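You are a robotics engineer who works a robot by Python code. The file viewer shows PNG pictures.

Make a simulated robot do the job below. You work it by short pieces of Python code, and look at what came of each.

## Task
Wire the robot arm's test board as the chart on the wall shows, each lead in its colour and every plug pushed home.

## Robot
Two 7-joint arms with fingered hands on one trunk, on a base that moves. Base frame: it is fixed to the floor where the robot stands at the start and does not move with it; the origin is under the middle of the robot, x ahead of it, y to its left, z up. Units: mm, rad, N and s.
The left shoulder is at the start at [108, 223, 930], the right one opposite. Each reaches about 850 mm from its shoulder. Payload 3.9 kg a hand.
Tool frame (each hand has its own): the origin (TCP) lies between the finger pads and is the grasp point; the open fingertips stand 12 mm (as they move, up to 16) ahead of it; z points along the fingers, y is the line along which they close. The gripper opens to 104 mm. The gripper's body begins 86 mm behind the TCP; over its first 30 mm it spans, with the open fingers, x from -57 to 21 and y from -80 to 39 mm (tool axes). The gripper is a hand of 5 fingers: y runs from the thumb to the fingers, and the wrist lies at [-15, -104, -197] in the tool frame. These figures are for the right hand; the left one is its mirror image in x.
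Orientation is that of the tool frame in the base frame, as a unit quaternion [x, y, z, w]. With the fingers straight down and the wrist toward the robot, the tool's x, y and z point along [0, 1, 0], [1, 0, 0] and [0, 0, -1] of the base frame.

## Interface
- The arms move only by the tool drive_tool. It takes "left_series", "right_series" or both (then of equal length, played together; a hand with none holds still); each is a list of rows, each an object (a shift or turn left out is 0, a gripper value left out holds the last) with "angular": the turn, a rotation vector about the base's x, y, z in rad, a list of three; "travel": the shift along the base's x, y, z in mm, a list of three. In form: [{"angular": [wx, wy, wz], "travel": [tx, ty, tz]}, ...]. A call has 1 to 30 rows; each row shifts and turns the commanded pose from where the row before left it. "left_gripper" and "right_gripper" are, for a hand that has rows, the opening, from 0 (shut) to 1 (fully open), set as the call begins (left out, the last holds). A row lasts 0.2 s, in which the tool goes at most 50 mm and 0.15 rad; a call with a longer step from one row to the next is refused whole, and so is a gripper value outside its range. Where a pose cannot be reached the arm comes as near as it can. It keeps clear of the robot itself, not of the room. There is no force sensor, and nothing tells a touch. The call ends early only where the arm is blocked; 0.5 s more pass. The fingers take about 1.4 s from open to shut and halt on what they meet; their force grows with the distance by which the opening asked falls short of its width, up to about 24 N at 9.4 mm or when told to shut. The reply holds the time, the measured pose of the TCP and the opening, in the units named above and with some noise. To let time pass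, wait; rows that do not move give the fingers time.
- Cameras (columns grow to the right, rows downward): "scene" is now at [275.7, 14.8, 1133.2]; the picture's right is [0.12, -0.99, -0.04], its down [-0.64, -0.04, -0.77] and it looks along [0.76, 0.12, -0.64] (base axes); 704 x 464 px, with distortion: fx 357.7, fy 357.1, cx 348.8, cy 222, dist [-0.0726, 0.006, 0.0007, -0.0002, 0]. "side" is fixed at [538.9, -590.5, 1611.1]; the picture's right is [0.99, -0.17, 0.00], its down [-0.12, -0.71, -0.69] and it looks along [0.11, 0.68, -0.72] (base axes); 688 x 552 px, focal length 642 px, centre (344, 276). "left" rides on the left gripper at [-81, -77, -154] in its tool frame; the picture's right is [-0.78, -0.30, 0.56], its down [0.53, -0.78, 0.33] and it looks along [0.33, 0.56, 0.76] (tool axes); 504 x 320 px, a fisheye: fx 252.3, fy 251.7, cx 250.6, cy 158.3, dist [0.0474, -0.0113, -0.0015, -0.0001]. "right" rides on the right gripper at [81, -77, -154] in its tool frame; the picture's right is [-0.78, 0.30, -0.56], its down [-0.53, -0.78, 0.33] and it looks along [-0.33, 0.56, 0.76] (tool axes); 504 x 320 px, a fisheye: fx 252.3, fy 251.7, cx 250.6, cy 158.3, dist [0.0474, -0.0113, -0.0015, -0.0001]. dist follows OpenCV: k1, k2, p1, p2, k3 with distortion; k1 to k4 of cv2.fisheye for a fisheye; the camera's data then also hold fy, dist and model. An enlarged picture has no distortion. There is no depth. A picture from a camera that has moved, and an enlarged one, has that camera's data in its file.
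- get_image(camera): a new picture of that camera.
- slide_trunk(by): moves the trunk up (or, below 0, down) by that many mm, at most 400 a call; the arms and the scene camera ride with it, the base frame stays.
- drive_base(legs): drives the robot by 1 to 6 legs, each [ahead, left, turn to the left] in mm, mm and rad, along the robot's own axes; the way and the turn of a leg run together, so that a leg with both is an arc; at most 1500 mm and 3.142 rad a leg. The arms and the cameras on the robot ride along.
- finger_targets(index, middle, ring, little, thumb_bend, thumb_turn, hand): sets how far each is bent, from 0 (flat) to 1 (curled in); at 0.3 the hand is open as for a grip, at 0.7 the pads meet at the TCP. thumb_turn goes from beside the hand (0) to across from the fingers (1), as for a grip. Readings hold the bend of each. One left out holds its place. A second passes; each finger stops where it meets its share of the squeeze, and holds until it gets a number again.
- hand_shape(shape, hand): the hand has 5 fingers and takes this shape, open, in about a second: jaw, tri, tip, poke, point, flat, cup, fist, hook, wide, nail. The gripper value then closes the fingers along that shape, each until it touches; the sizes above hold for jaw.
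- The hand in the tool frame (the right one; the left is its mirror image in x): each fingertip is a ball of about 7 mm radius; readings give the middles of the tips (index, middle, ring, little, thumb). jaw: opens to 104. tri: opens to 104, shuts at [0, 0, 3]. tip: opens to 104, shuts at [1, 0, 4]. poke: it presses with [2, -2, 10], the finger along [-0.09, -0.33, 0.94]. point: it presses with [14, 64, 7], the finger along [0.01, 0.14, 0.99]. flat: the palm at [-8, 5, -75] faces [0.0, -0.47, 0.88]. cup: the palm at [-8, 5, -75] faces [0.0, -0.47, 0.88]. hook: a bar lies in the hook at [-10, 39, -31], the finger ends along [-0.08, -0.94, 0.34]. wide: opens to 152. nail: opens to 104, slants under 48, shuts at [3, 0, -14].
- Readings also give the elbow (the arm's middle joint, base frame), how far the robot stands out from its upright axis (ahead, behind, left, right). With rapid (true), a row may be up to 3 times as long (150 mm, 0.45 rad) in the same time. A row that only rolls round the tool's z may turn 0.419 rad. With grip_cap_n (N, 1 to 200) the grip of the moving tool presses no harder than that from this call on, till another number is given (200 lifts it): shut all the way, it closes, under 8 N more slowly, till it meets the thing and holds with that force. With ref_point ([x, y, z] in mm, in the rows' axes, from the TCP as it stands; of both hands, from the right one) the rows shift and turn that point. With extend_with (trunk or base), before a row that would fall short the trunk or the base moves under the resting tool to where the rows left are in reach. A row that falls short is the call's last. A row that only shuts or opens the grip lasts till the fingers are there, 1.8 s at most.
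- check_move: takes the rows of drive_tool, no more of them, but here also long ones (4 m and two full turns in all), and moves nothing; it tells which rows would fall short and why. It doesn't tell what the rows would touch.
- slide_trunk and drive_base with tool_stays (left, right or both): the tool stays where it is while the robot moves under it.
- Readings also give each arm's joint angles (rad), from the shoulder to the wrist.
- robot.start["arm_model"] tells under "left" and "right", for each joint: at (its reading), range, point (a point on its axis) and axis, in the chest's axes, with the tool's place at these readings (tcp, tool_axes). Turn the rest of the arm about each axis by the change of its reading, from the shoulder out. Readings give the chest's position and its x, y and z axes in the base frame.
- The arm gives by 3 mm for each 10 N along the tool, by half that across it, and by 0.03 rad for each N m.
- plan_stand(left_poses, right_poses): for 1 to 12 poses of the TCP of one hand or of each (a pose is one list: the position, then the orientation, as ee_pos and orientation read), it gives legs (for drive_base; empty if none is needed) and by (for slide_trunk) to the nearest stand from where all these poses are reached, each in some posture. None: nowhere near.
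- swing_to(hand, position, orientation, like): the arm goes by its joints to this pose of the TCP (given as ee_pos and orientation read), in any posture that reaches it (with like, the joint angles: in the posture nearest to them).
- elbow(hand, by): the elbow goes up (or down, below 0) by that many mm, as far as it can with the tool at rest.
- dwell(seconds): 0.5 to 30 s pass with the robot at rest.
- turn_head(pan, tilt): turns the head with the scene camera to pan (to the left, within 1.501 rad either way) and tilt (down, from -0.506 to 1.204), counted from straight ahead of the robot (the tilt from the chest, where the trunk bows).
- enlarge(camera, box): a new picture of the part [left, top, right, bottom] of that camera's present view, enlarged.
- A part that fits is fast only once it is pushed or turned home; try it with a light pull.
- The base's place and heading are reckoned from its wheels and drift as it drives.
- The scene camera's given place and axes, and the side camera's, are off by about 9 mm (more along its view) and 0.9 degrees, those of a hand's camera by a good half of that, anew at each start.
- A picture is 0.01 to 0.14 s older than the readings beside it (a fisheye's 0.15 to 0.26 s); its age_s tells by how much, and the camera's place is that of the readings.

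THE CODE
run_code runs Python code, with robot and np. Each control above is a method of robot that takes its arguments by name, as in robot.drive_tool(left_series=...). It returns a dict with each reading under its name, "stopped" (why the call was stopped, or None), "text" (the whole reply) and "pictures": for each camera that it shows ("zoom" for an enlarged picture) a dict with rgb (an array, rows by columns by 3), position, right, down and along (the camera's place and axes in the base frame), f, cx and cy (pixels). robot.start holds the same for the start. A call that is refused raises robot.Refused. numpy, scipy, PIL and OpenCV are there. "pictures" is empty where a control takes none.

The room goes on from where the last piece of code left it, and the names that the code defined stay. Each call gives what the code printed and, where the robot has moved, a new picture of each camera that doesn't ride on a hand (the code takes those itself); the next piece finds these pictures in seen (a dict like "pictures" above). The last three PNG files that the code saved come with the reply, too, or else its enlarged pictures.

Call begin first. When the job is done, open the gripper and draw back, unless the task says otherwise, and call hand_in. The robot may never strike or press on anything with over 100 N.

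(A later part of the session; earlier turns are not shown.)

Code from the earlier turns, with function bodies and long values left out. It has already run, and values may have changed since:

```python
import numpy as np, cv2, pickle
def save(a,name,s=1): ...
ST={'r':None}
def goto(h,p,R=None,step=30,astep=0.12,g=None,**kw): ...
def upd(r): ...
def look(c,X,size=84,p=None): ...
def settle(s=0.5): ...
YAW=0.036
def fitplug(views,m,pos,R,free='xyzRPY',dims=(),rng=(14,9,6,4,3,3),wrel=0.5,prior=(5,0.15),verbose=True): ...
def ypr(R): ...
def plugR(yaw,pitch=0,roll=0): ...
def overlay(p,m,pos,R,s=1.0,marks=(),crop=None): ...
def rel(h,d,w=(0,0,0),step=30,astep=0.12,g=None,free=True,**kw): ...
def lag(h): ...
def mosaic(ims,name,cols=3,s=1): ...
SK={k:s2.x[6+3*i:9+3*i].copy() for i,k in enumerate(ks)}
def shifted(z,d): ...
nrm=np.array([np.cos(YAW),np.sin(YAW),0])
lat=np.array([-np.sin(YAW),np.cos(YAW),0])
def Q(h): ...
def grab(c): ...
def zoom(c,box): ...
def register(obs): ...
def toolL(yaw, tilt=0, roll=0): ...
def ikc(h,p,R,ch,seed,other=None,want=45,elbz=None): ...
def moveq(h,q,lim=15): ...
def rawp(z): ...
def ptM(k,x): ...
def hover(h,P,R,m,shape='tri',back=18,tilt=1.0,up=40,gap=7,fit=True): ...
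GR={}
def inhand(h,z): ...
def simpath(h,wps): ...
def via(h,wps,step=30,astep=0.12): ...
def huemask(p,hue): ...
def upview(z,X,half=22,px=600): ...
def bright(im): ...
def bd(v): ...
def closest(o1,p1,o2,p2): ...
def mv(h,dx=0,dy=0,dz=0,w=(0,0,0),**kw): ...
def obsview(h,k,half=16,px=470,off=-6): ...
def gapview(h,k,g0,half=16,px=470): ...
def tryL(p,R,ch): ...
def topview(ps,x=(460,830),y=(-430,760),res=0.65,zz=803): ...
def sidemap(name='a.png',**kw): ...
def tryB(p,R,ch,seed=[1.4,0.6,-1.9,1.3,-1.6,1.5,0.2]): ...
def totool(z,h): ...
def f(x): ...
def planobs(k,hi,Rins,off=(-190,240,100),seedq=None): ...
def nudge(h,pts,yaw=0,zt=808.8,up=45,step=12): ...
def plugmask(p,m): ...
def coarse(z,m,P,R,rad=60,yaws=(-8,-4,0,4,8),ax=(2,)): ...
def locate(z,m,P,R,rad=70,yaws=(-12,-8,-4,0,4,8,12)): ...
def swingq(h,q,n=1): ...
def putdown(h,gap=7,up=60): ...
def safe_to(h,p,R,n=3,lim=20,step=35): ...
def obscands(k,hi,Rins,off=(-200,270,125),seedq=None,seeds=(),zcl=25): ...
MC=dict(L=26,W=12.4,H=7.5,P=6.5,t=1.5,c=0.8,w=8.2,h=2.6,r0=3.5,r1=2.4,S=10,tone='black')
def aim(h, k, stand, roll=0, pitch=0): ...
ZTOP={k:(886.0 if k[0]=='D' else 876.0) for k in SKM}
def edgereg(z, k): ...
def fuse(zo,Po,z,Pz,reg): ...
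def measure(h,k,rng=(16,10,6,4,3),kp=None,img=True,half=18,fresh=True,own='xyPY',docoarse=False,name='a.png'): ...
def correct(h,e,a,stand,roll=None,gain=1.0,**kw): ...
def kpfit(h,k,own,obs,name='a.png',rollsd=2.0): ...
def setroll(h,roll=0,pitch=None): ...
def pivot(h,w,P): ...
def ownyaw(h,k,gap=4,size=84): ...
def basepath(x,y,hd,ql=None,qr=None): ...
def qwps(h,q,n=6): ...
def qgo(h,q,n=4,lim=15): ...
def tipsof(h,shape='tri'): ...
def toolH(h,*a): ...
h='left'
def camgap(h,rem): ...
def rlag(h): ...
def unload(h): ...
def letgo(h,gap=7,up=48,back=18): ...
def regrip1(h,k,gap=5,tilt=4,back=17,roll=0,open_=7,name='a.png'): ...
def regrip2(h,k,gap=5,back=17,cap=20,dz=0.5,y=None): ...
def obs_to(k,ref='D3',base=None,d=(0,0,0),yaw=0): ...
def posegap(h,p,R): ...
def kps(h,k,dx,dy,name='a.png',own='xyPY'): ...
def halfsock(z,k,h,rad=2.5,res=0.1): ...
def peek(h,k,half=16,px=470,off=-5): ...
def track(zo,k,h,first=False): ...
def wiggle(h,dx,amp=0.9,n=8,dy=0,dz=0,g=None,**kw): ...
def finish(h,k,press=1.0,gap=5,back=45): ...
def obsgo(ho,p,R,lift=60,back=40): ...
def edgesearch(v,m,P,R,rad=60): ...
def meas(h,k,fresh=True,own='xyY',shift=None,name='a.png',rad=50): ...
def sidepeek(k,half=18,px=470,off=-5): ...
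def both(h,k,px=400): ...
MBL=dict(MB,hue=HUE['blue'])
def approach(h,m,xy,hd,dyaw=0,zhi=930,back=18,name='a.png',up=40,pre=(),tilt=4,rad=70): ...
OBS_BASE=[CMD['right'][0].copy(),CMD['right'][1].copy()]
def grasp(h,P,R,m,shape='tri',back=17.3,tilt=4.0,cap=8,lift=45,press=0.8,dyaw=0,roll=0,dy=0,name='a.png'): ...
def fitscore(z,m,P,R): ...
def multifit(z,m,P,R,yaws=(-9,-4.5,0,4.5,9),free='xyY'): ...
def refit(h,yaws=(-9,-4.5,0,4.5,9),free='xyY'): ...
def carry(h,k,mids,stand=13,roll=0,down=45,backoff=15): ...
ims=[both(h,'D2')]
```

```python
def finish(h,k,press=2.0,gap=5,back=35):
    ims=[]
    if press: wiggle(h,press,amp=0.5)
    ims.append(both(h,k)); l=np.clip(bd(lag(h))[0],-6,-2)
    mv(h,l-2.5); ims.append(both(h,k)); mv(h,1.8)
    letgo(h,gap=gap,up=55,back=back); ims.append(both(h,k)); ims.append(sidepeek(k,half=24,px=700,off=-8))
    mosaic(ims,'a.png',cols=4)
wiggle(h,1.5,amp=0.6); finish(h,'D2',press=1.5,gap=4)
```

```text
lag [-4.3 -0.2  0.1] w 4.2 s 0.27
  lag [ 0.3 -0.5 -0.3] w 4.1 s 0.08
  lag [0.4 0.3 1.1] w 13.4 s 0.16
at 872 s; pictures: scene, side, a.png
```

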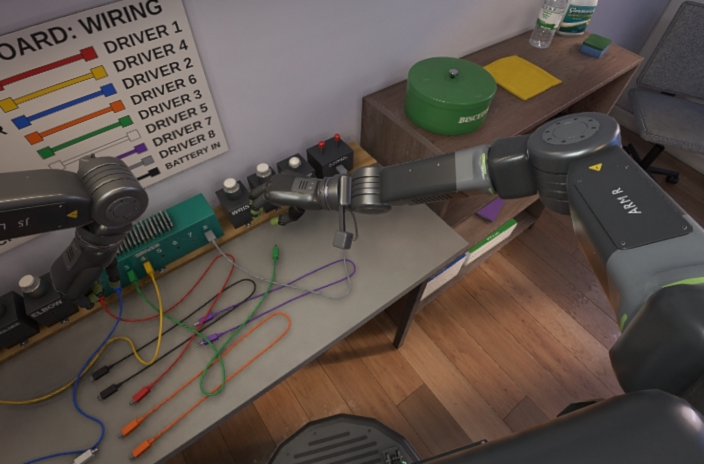

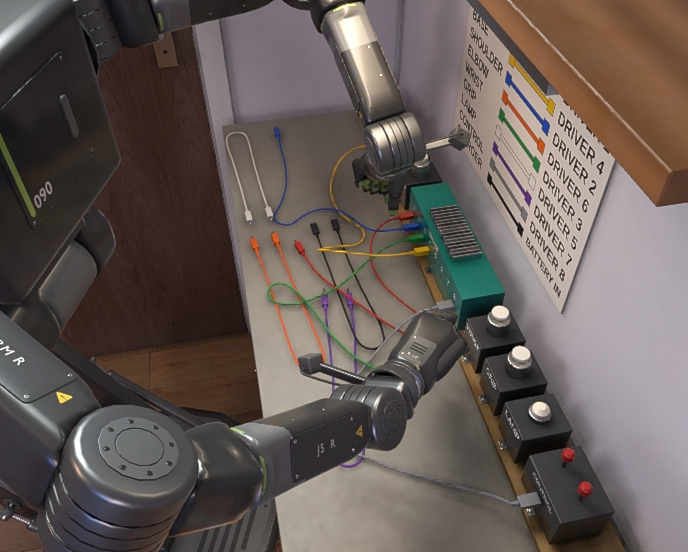

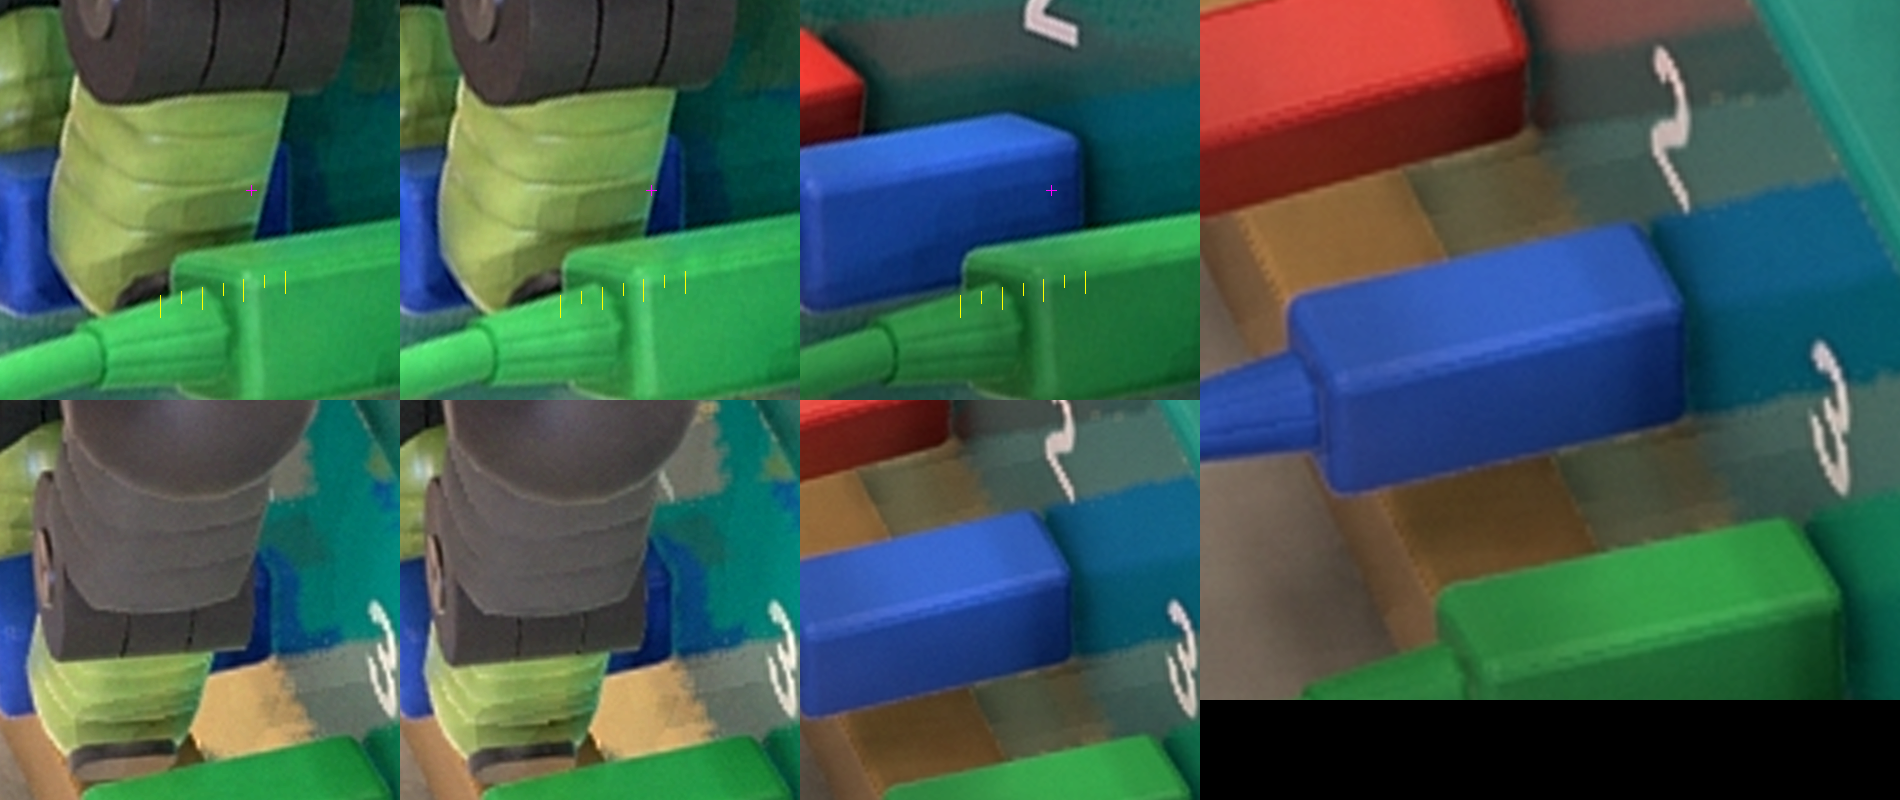

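```python
def retri(h):
    mv(h,-25,0,25); upd(robot.hand_shape(shape='tri',hand=h)); rel(h,[0,0,0],g=18/104,grip_cap_n=8)
retri(h)
P1,R1=approach(h,MBL,(586,658),90,tilt=7,dyaw=-3,pre=[(np.array([650,450,950.]),toolL(np.radians(50),0.1))])
p,R=obs_to('SH','BASE',OBS_BASE); obsgo('right',p,R,lift=30)
```

```text
[(226, (77, 'shelf'), np.float64(0.1)), (432, (27, 'left'), np.float64(0.0)), (532, (27, 'left'), np.float64(0.0))] [ 1.87  1.61 -2.46  1.41 -1.53  1.63  0.13] ['every row is in reach']
fit n 105 inl 0.9 pos [583.3  656.98 804.5 ] ypr [91.02 -0.    0.  ] {}
[ 1.68  1.6  -2.29  1.41 -1.51  1.61  0.14] (np.float64(27.241605592113842), 'left')
[(518, (99, 'boxes'), np.float64(0.0)), (341, (137, 'boxes'), np.float64(0.1)), (342, (88, 'boxes'), np.float64(0.0))] [ 0.99  0.08 -1.55  1.27  0.81  0.05  0.18] ['every row is in reach']
[ 0.97  0.09 -1.54  1.28  0.74  0.04  0.23] (np.float64(48.55192802513801), 'boxes')
at 883 s; pictures: scene, side, a.png
```

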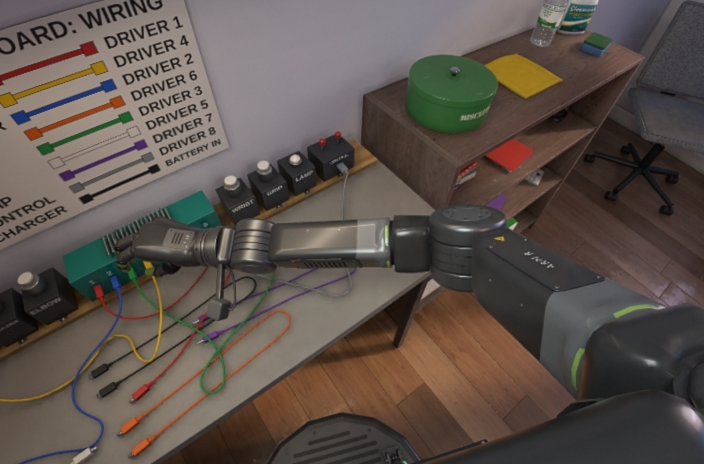

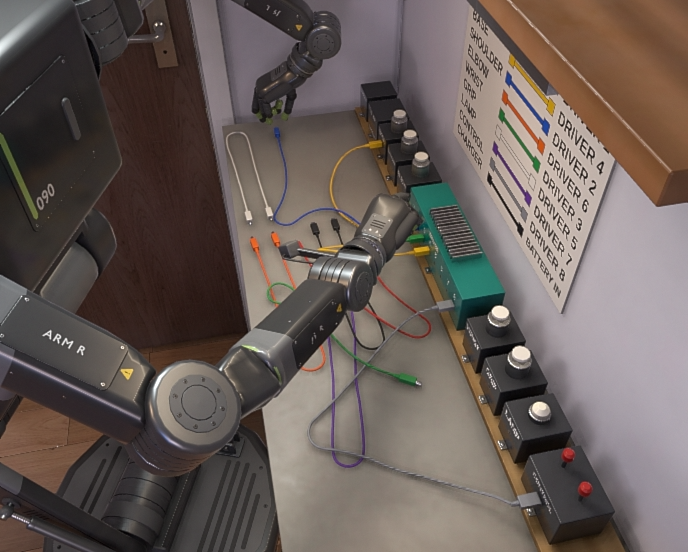

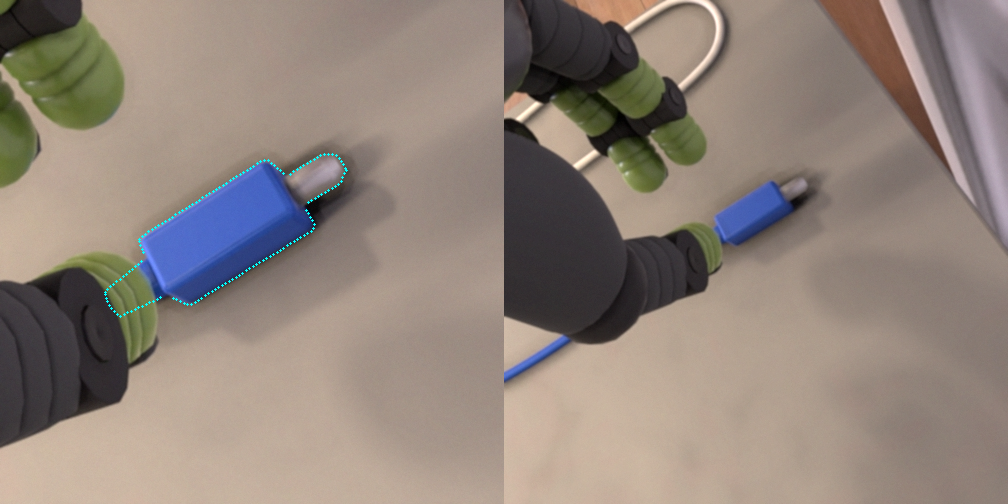

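```python
grasp(h,P1,R1,MBL,tilt=7,dyaw=-2,back=18.5,name='b.png')
mids=[(np.array([620,620,890.]),toolL(np.radians(70),0.12)),(np.array([700,540,900.]),toolL(np.radians(25),0.12))]
e,a=carry(h,'SH',mids,stand=12)
```

```text
descend [(810.0, 0.3), (808.5, 0.6), (807.0, 1.6), (805.5, 2.8)] contact 808.45
fit n 88 inl 0.97 pos [586.35 656.95 804.5 ] ypr [83.09 -0.    0.  ] {}
width 7.0
multifit 140 [585.27 656.62 847.79] [83.  0.  0.]
[ 20.19  26.31 199.45]
hand ypr [ 7.6  7.  -0. ]
[(319, (30, 'left'), np.float64(0.0)), (215, (72, 'left'), np.float64(0.0)), (125, (64, 'back'), np.float64(0.0)), (96, (45, 'boxes'), np.float64(0.0))] [ 1.57  1.11 -2.15  1.69 -2.03  1.55 -0.32] ['every row is in reach']
sock 0.77 tip [-9.04 -0.92  2.96] ypr [-0.   0.1 -0.2] own shift [-0.   0.2  0.1] edge (0.3, 38, 42) w 6.4 depth 197.3
at 898 s; pictures: scene, side, b.png, a.png
```

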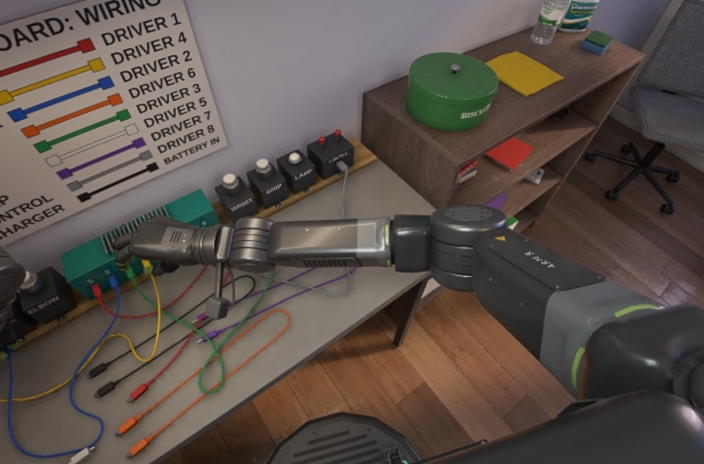

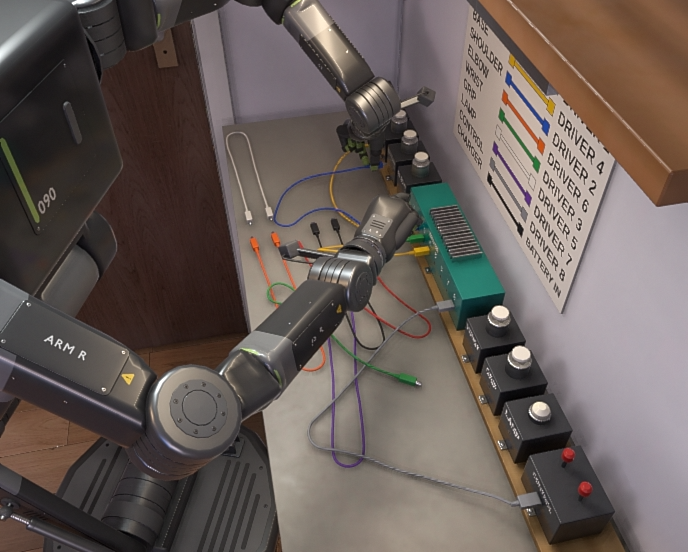

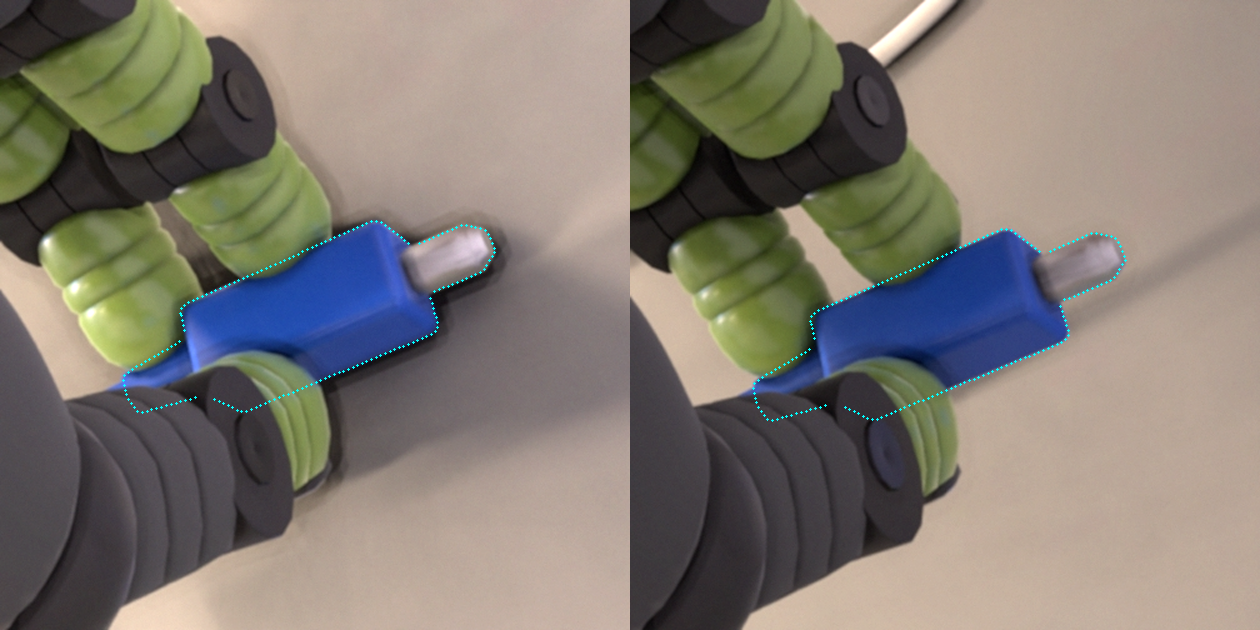

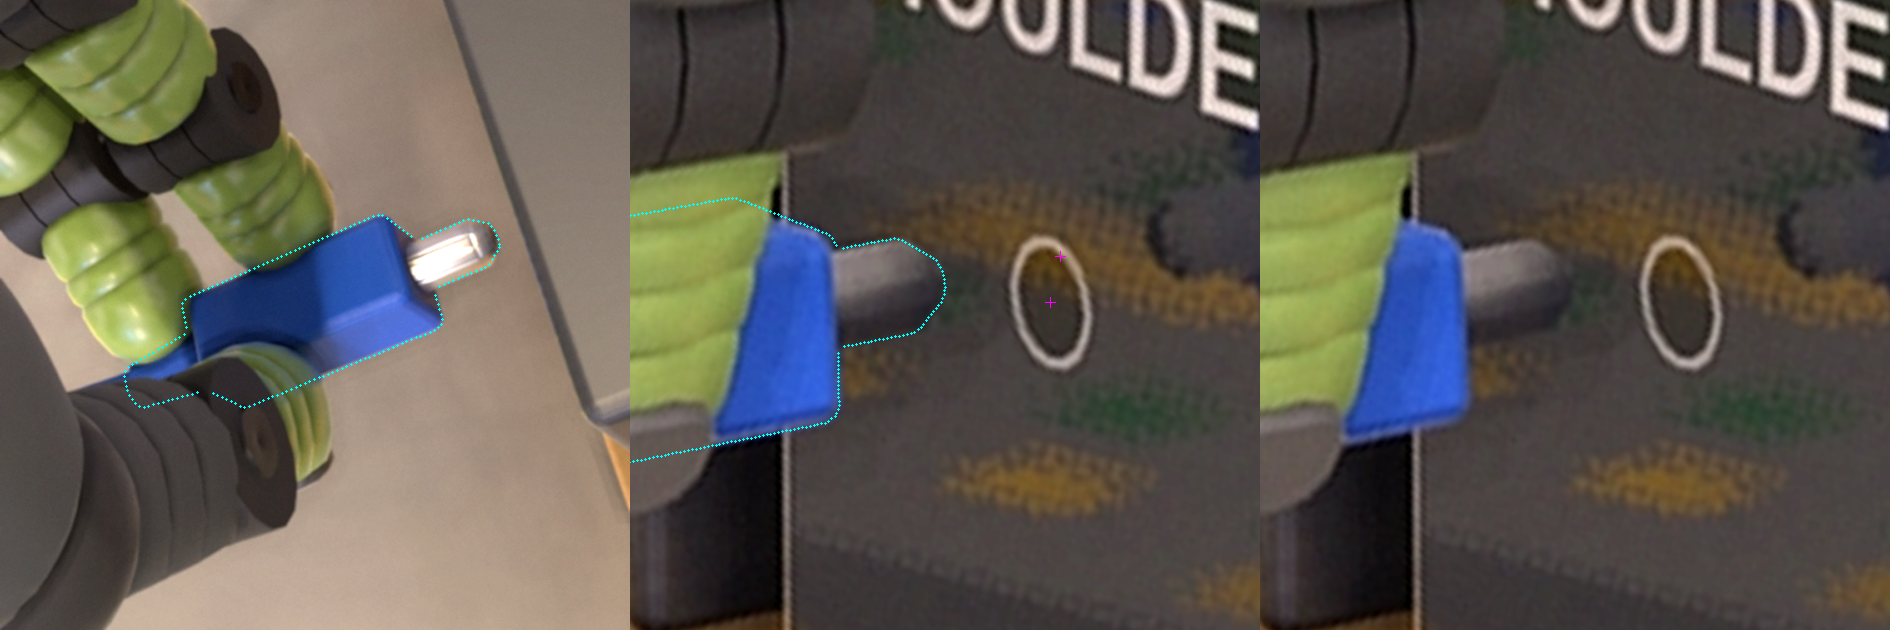

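```python
for k in ZTOP:
    if k[0]!='D' and k!='CO': ZTOP[k]=873.3
def near(h,k): mosaic([peek(h,k,half=14,px=630,off=-2),sidepeek(k,px=630)],'a.png')
correct(h,np.array([-8.2,0.4,2.45]),a*[0,0,0],2.3); near(h,'SH')
```

```text
lag [-0.1 -0.   0.7] w 6.4 s 0.78
at 900 s; pictures: scene, side, a.png
```

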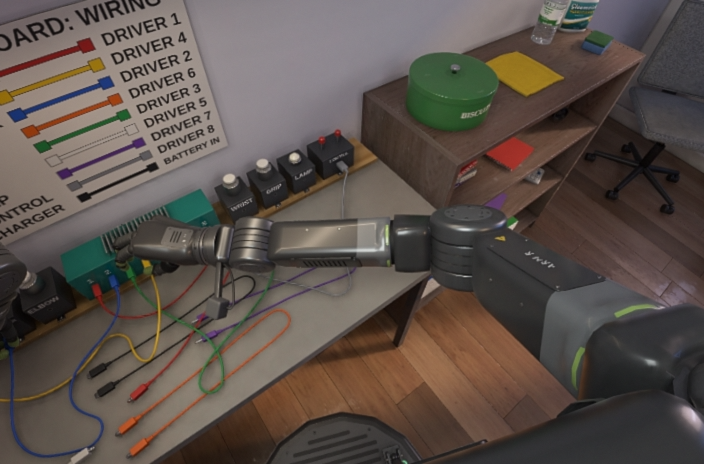

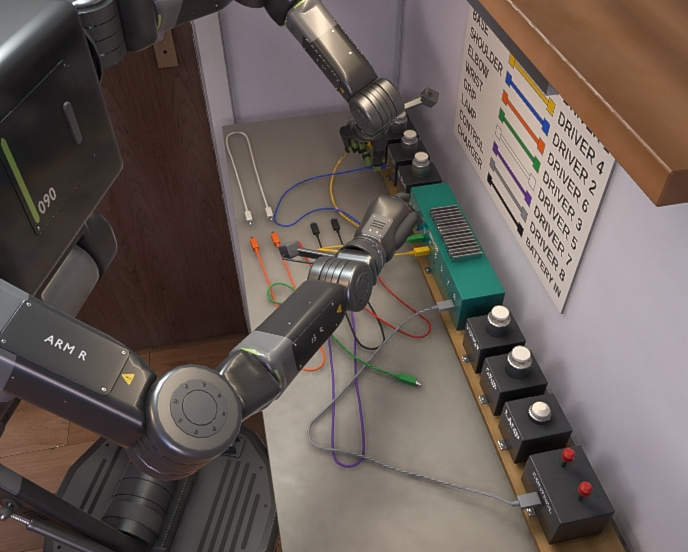

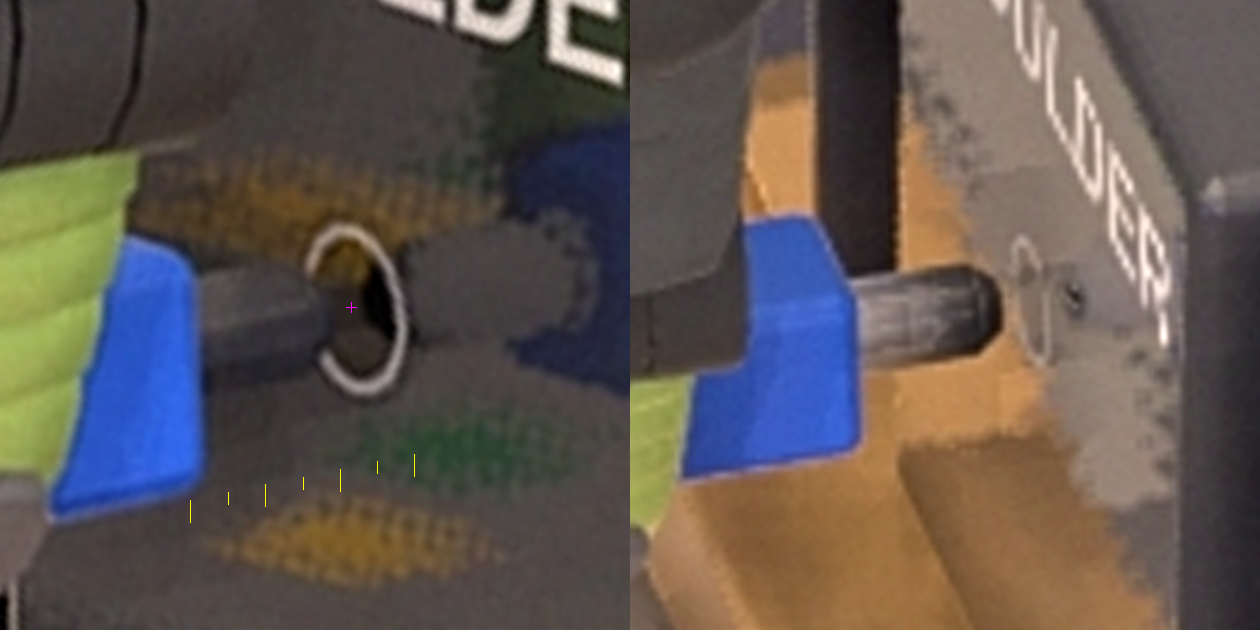

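```python
def feed(h,k,dy=0,dz=0,steps=(3.5,3,2.5),cap=12):
    mv(h,steps[0],dy,dz); ims=[both(h,k)]
    wiggle(h,steps[1],amp=0.6); ims.append(both(h,k))
    for s in steps[2:]:
        if bd(lag(h))[0]<-3.5: break
        wiggle(h,s,amp=0.8,g=0.0,grip_cap_n=cap); ims.append(both(h,k))
    mosaic(ims,'a.png',cols=4)
feed(h,'SH',dy=-0.3,steps=(3.2,3,2.5,2))
```

```text
lag [ 0.3 -0.2  1.3] w 6.4 s 0.82
  lag [-2.4 -0.8  1. ] w 6.4 s 0.86
  lag [-1.8  0.3  1.2] w 5.5 s 0.85
  lag [-3.3  1.6  0.4] w 5.6 s 0.83
at 908 s; pictures: scene, side, a.png
```

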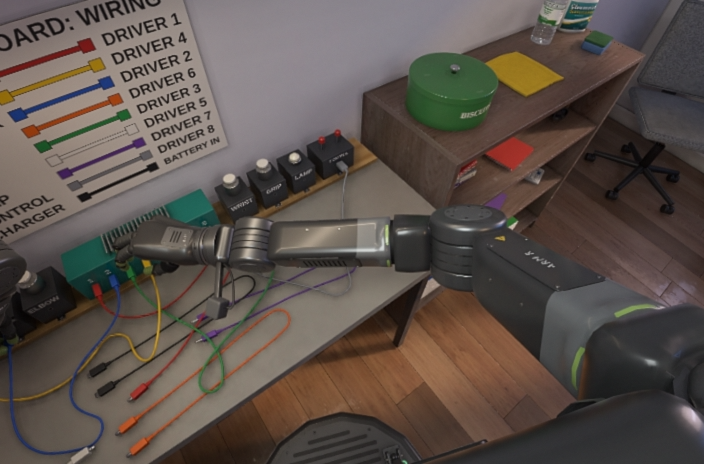

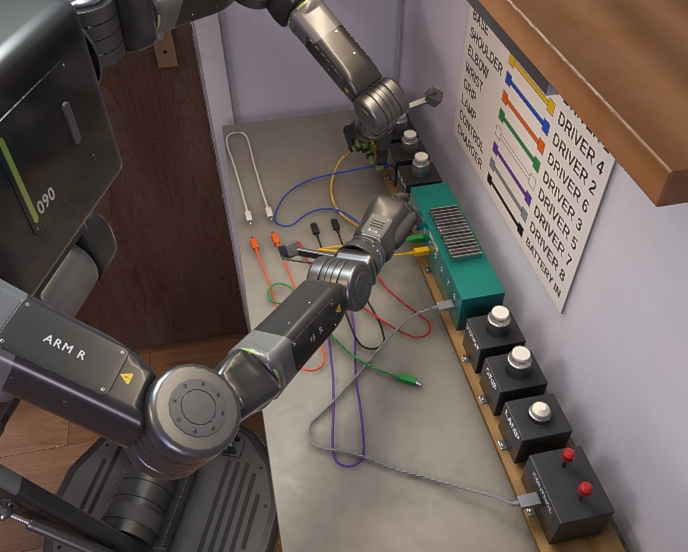

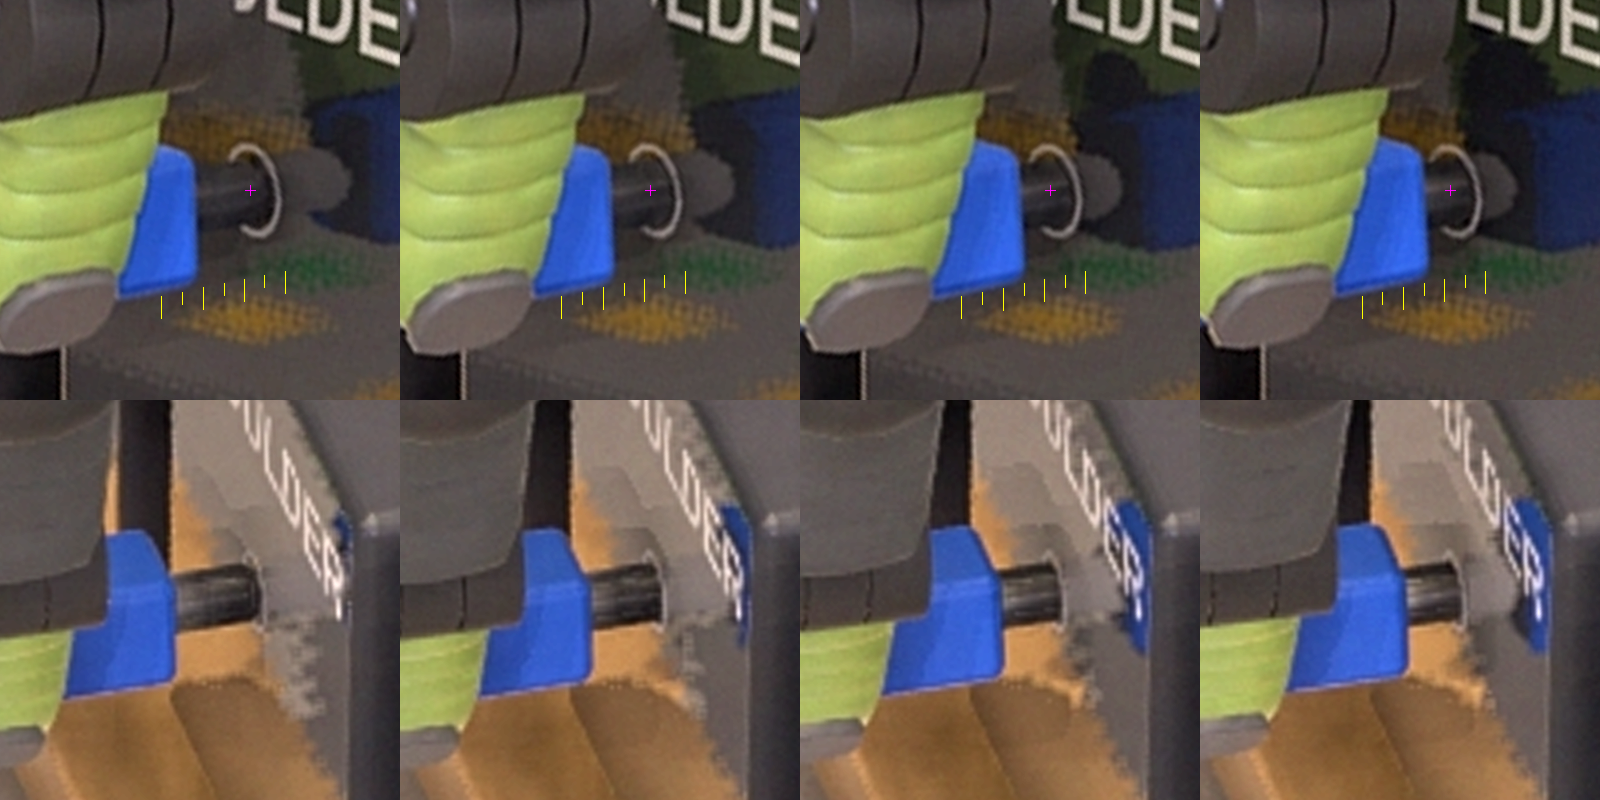

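```python
def regrip1(h,k,gap=5,tilt=4,back=18,roll=0,open_=6):
    m=GR[h]['m']; upd(robot.hand_shape(shape='tip',hand=h)); rel(h,[0,0,0],g=(m['W']+open_)/104); settle()
    Rg=toolH(h,YAW,np.radians(tilt),np.radians(roll)); gp=SK[k]-nrm*(gap+back+10)+[0,0,32]
    goto(h,gp-Rg@tipsof(h,'tip'),Rg,step=14); settle()
    z=look(h,SK[k]-nrm*15,84); er=edgereg(z,k); ex=er[0] if er and abs(er[0])<5 else 0; z2=shifted(z,nrm*ex)
    P,R=multifit(z2,m,SK[k]-nrm*gap+lat*(-2 if h=='left' else 1),plugR(YAW),yaws=(-4,0,4))
    print('plug',bd(P-SK[k]).round(1),'yaw',round(ypr(R)[0]-np.degrees(YAW),1),'edge',er)
    GR['rg']=(P-nrm*ex,R,Rg); GR['rgim']=overlay(dict(z2,rgb=bright(z['rgb'])),m,P,R); return bd(P-SK[k]),ex
def pushhome(h,k,gap,dz=None,cap=22,open_=6,rel_gap=6,roll=0,steps=(3,2.5,2,1.5),back=18):
    unload(h); letgo(h,gap=rel_gap); d,ex=regrip1(h,k,gap=gap,open_=open_,roll=roll,back=back); save(GR['rgim'],'b.png')
    y0=-2 if h=='left' else 1
    if abs(d[0]+gap)>2.5 or abs(d[1]-y0)>2.5: print('CHECK FIT'); mosaic([GR['rgim'],both(h,k)],'a.png'); return
    regrip2(h,k,gap=gap+np.clip(ex,-1,2),back=back,dz=(2.3 if h=='left' else 0.5) if dz is None else dz,cap=cap,y=d[1]); ims=[both(h,k)]
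    for s in steps:
        wiggle(h,s,amp=0.7); ims.append(both(h,k))
        if bd(lag(h))[0]<-5.8: break
    mosaic(ims[-4:],'a.png',cols=4)
pushhome(h,'SH',5.5)
```

```text
multifit 139 [788.89 424.25 845.2 ] [ 0.4 -0.   0. ]
plug [-5.2 -2.9  0. ] yaw -1.4 edge (1.0928571428571425, 42, 42)
  lag [-0.8 -0.9 -0.6] w 4.7 s 0.83
  lag [-3.4 -0.6  0.3] w 4.7 s 0.82
  lag [-5.1  0.6  0.6] w 4.8 s 0.81
  lag [-5.4  2.2  0.8] w 4.2 s 0.79
  lag [-3.9  0.1 -0.3] w 4.2 s 0.18
at 932 s; pictures: scene, side, b.png, a.png
```

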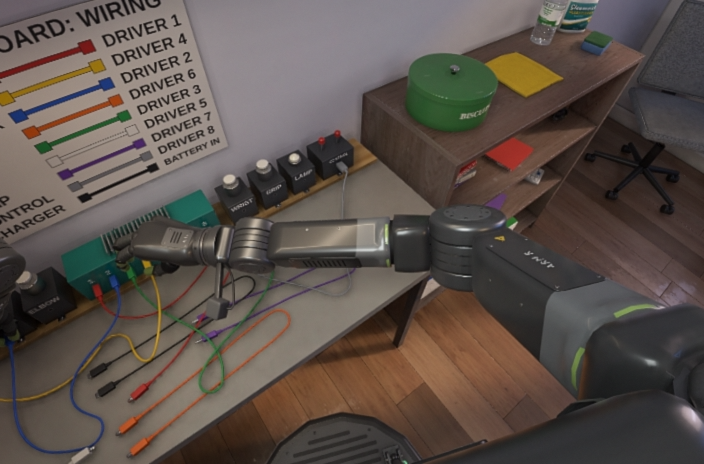

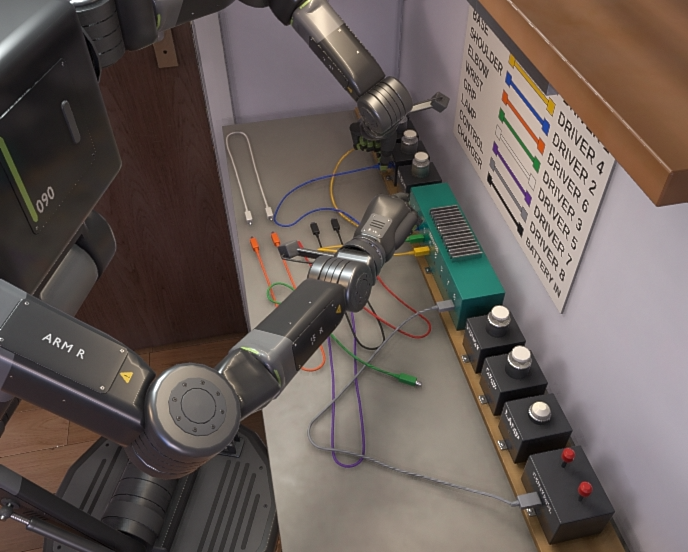

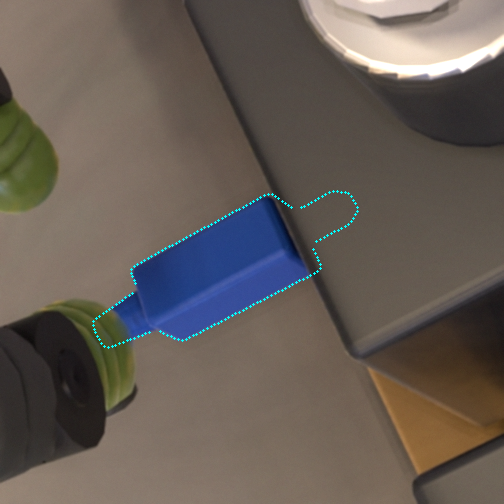

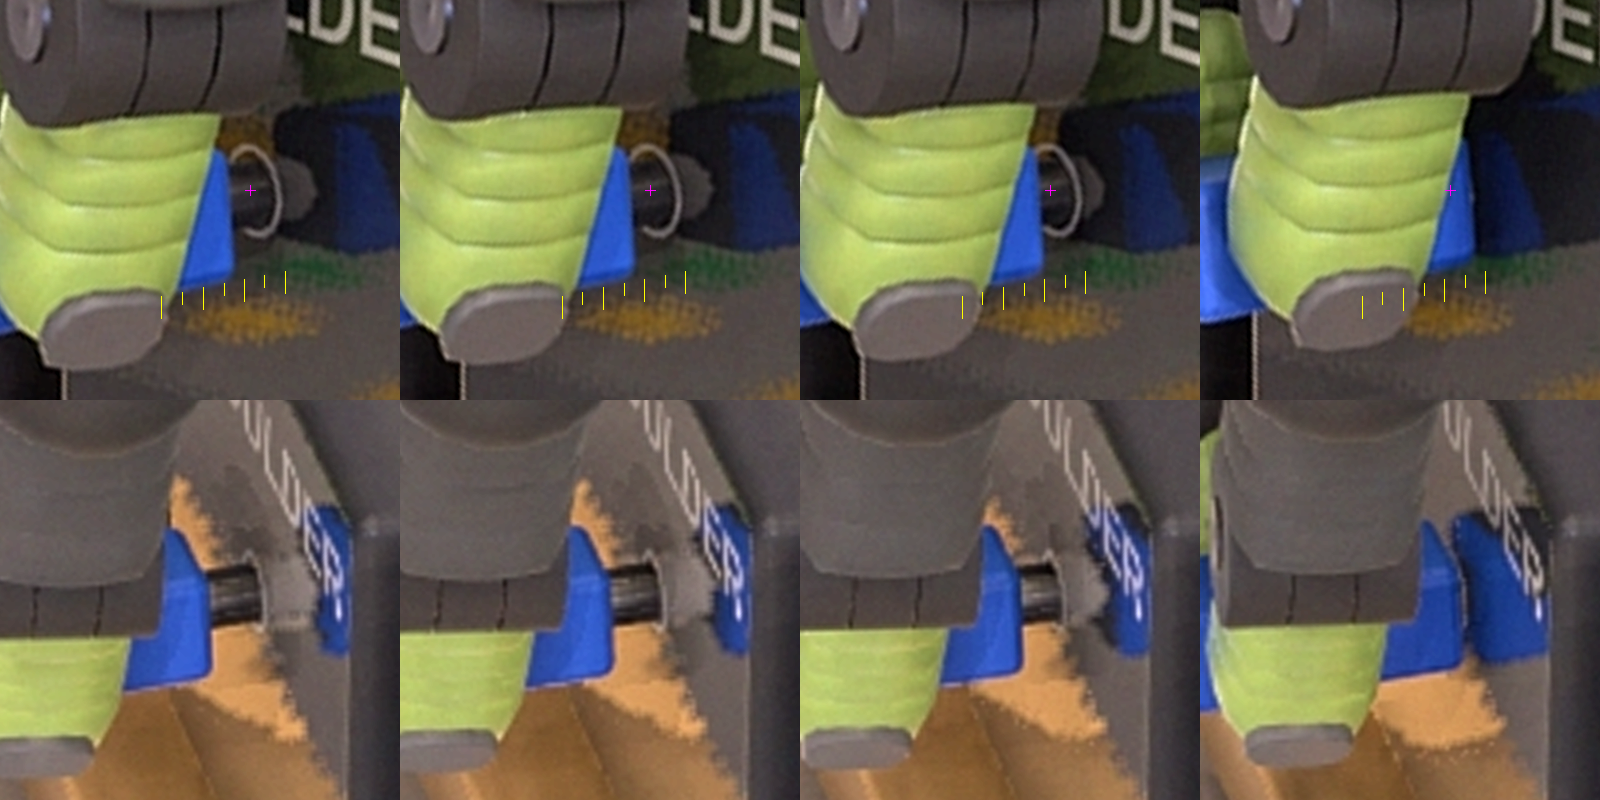

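```python
wiggle(h,1.0,amp=0.8,dz=0.3); finish(h,'SH',press=1.2,gap=6)
```

```text
lag [-3.9  0.5  1.1] w 4.2 s 0.30
  lag [-0.8 -1.2  0.8] w 4.2 s 0.15
  lag [-1.1  0.5  1.4] w 16.5 s 0.37
at 943 s; pictures: scene, side, a.png
```

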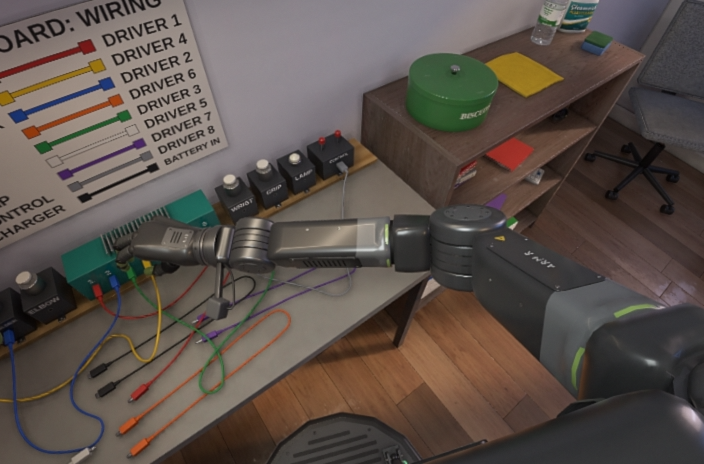

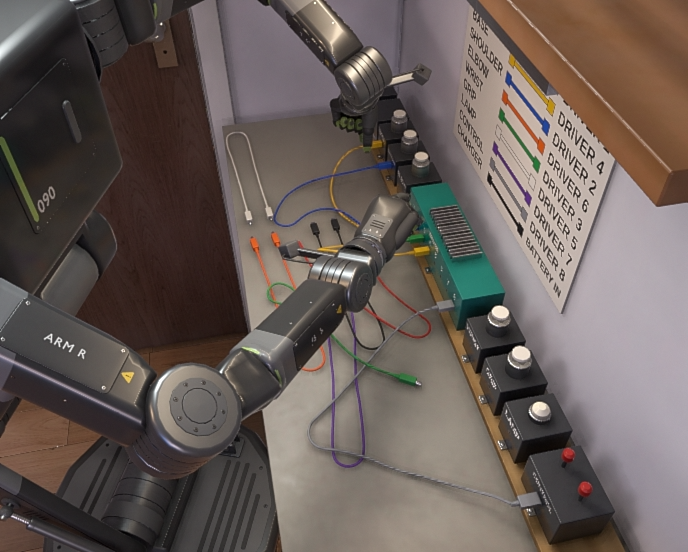

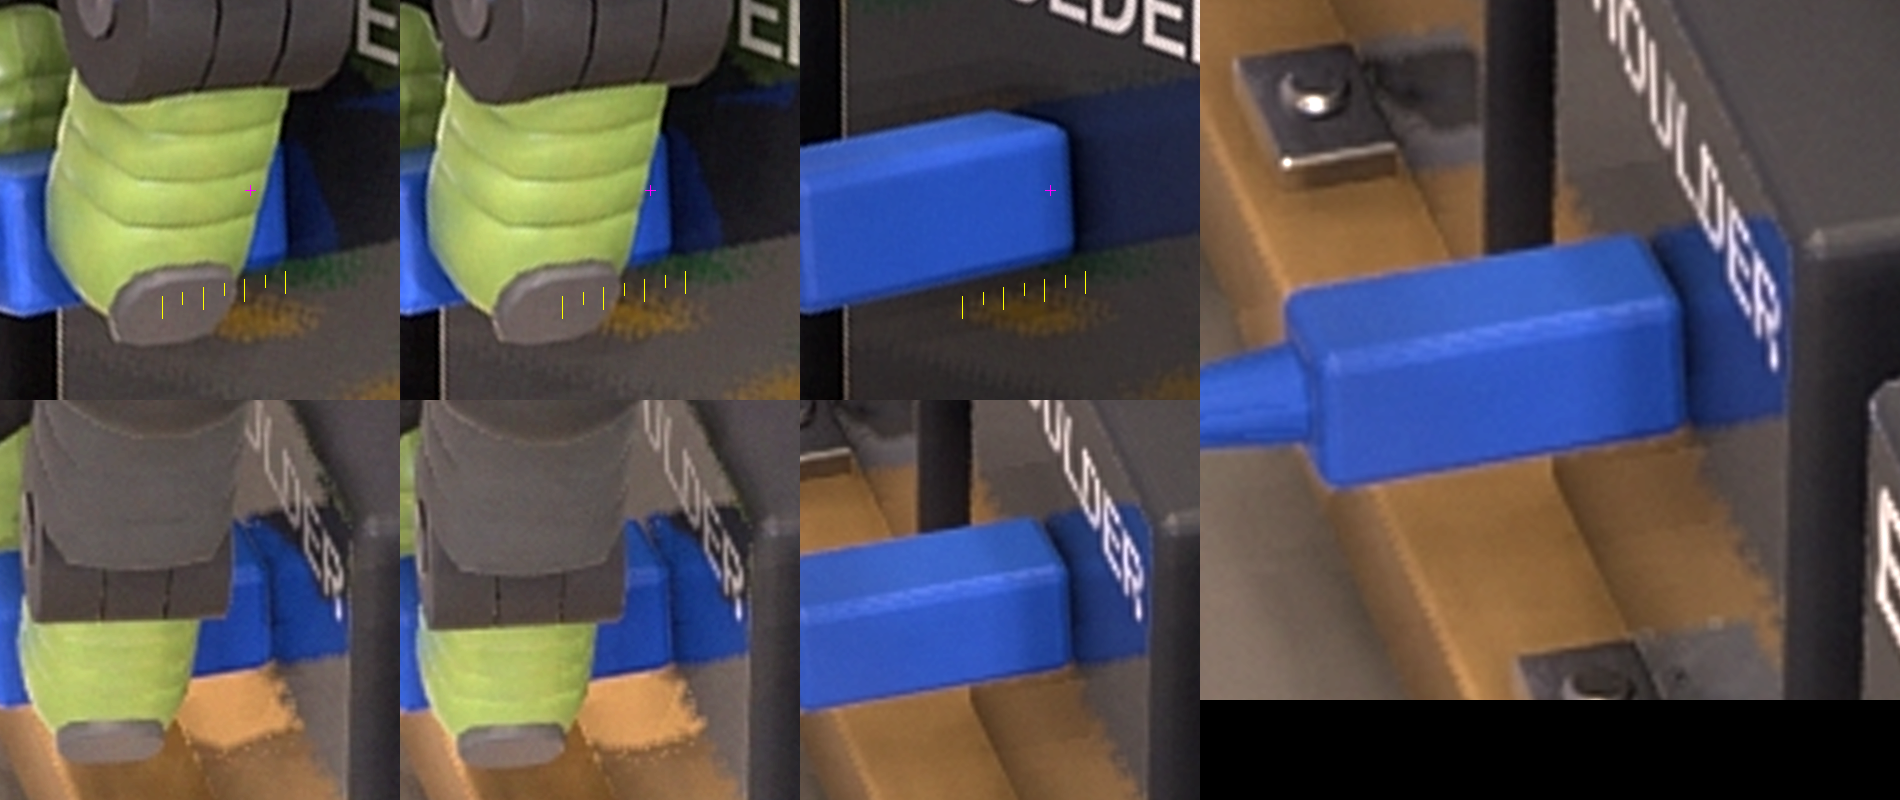

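```python
retri(h)
p,R=obs_to('D2',d=-lat*120+[-30,0,50]); obsgo('right',p,R,lift=10,back=20)
wps=[(np.array([660,480,980.]),toolL(np.radians(40),0.1))]
if simpath(h,wps): via(h,wps,step=40)
sidemap('b.png')
```

```text
[(128, (95, 'boxes'), np.float64(0.0)), (170, (130, 'boxes'), np.float64(0.1)), (364, (137, 'boxes'), np.float64(0.1))] [ 1.52  0.62 -2.12  1.55  0.95  0.32  0.48] ['every row is in reach']
[ 1.51  0.63 -2.1   1.55  0.9   0.32  0.53] (np.float64(87.14057587279066), 'boxes')
[(379, (89, 'back'), np.float64(0.0))] [ 2.07  1.44 -2.28  1.92 -1.71  1.98 -0.04] ['every row is in reach']
at 950 s; pictures: scene, side, b.png
```

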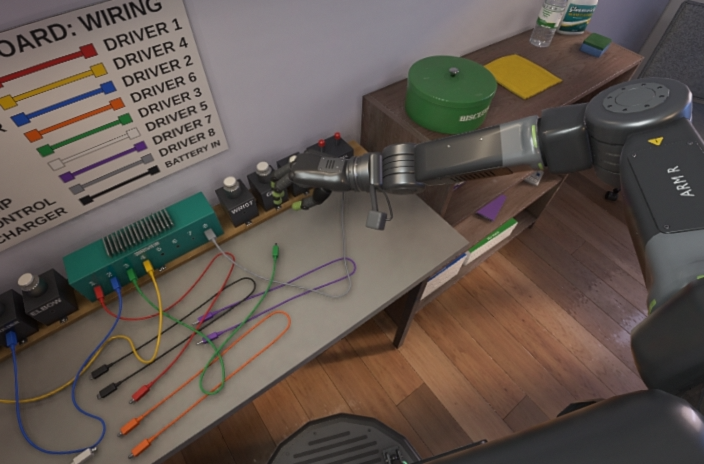

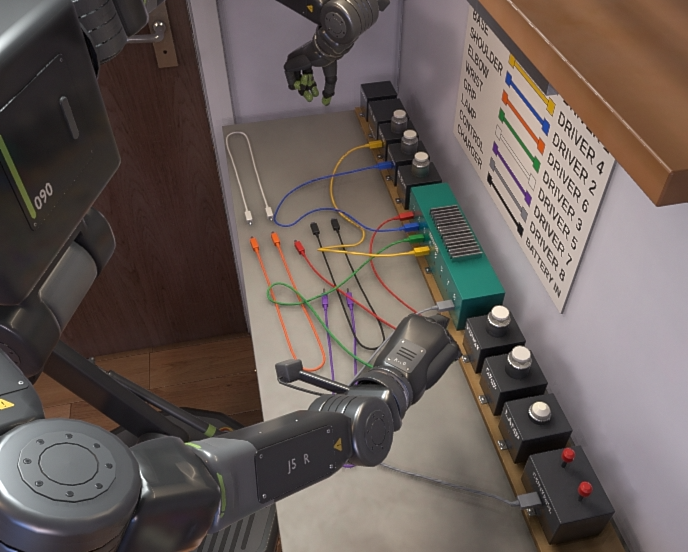

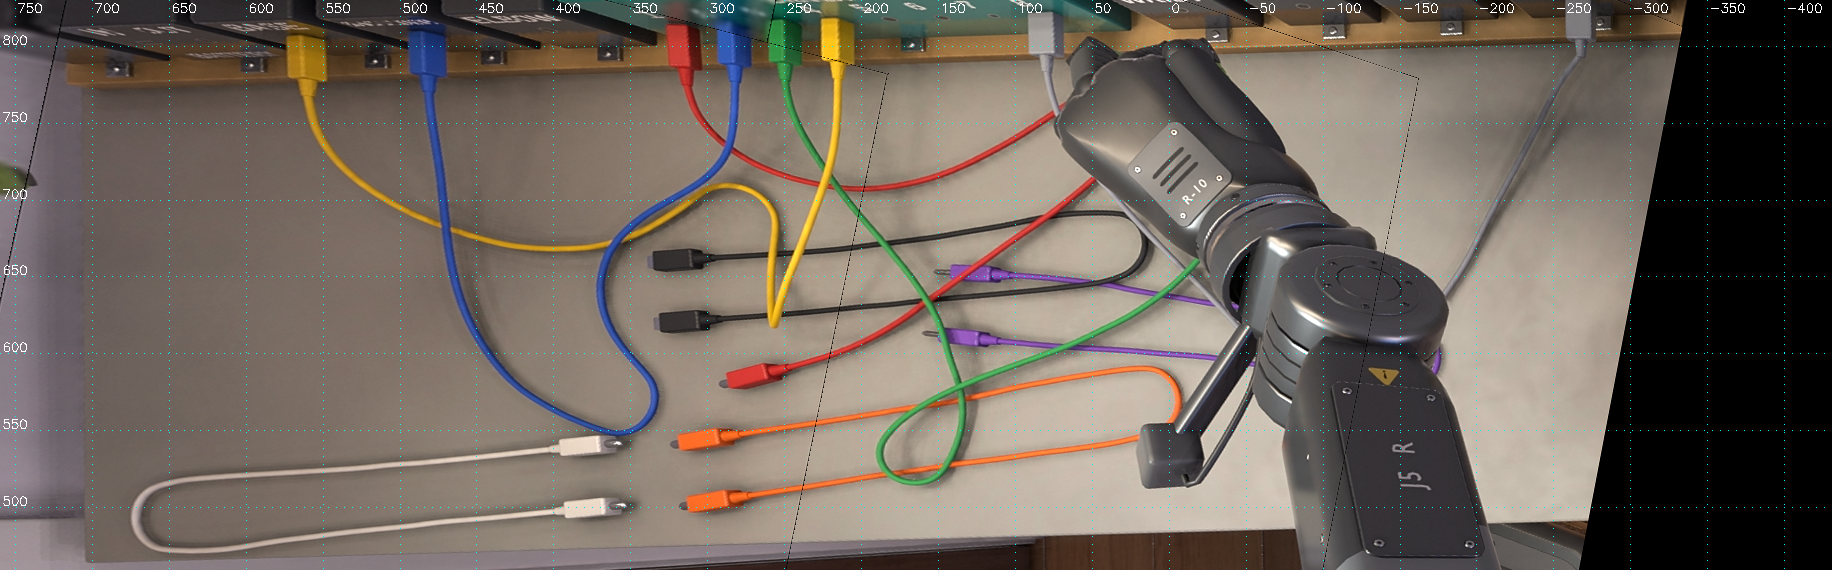

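```python
P1,R1=approach(h,MC,(620,324),92,tilt=2,up=45)
P2,R2,m2=fitplug([GR['z']],MC,P1,R1,free='xyY',dims=('L','W','H','P'),rng=(5,3,3)); print(MC)
print(ST['r']['left_fingertips'])
```

```text
[(328, (109, 'left'), np.float64(0.0)), (310, (109, 'table'), np.float64(0.0))] [ 1.45  1.06 -1.99  1.7  -1.17  1.45  0.91] ['every row is in reach']
fit n 93 inl 0.82 pos [619.87 320.66 802.75] ypr [94.96 -0.    0.  ] {}
[ 1.44  1.08 -1.96  1.72 -1.18  1.47  0.93] (np.float64(36.82716411501008), 'table')
fit n 110 inl 0.89 pos [620.33 320.81 802.75] ypr [94.58 -0.    0.  ] {'L': 25.48, 'W': 12.58, 'H': 9.17, 'P': 6.23}
{'L': 26, 'W': 12.4, 'H': 7.5, 'P': 6.5, 't': 1.5, 'c': 0.8, 'w': 8.2, 'h': 2.6, 'r0': 3.5, 'r1': 2.4, 'S': 10, 'tone': 'black'}
[[-8.3, 17.5, 3.8], [8.8, 17.2, 4.2], [24.9, -7.2, -55.9], [36.1, -7.8, -61.9], [-0.6, -18.0, 3.3]]
at 954 s; pictures: scene, side, a.png
```

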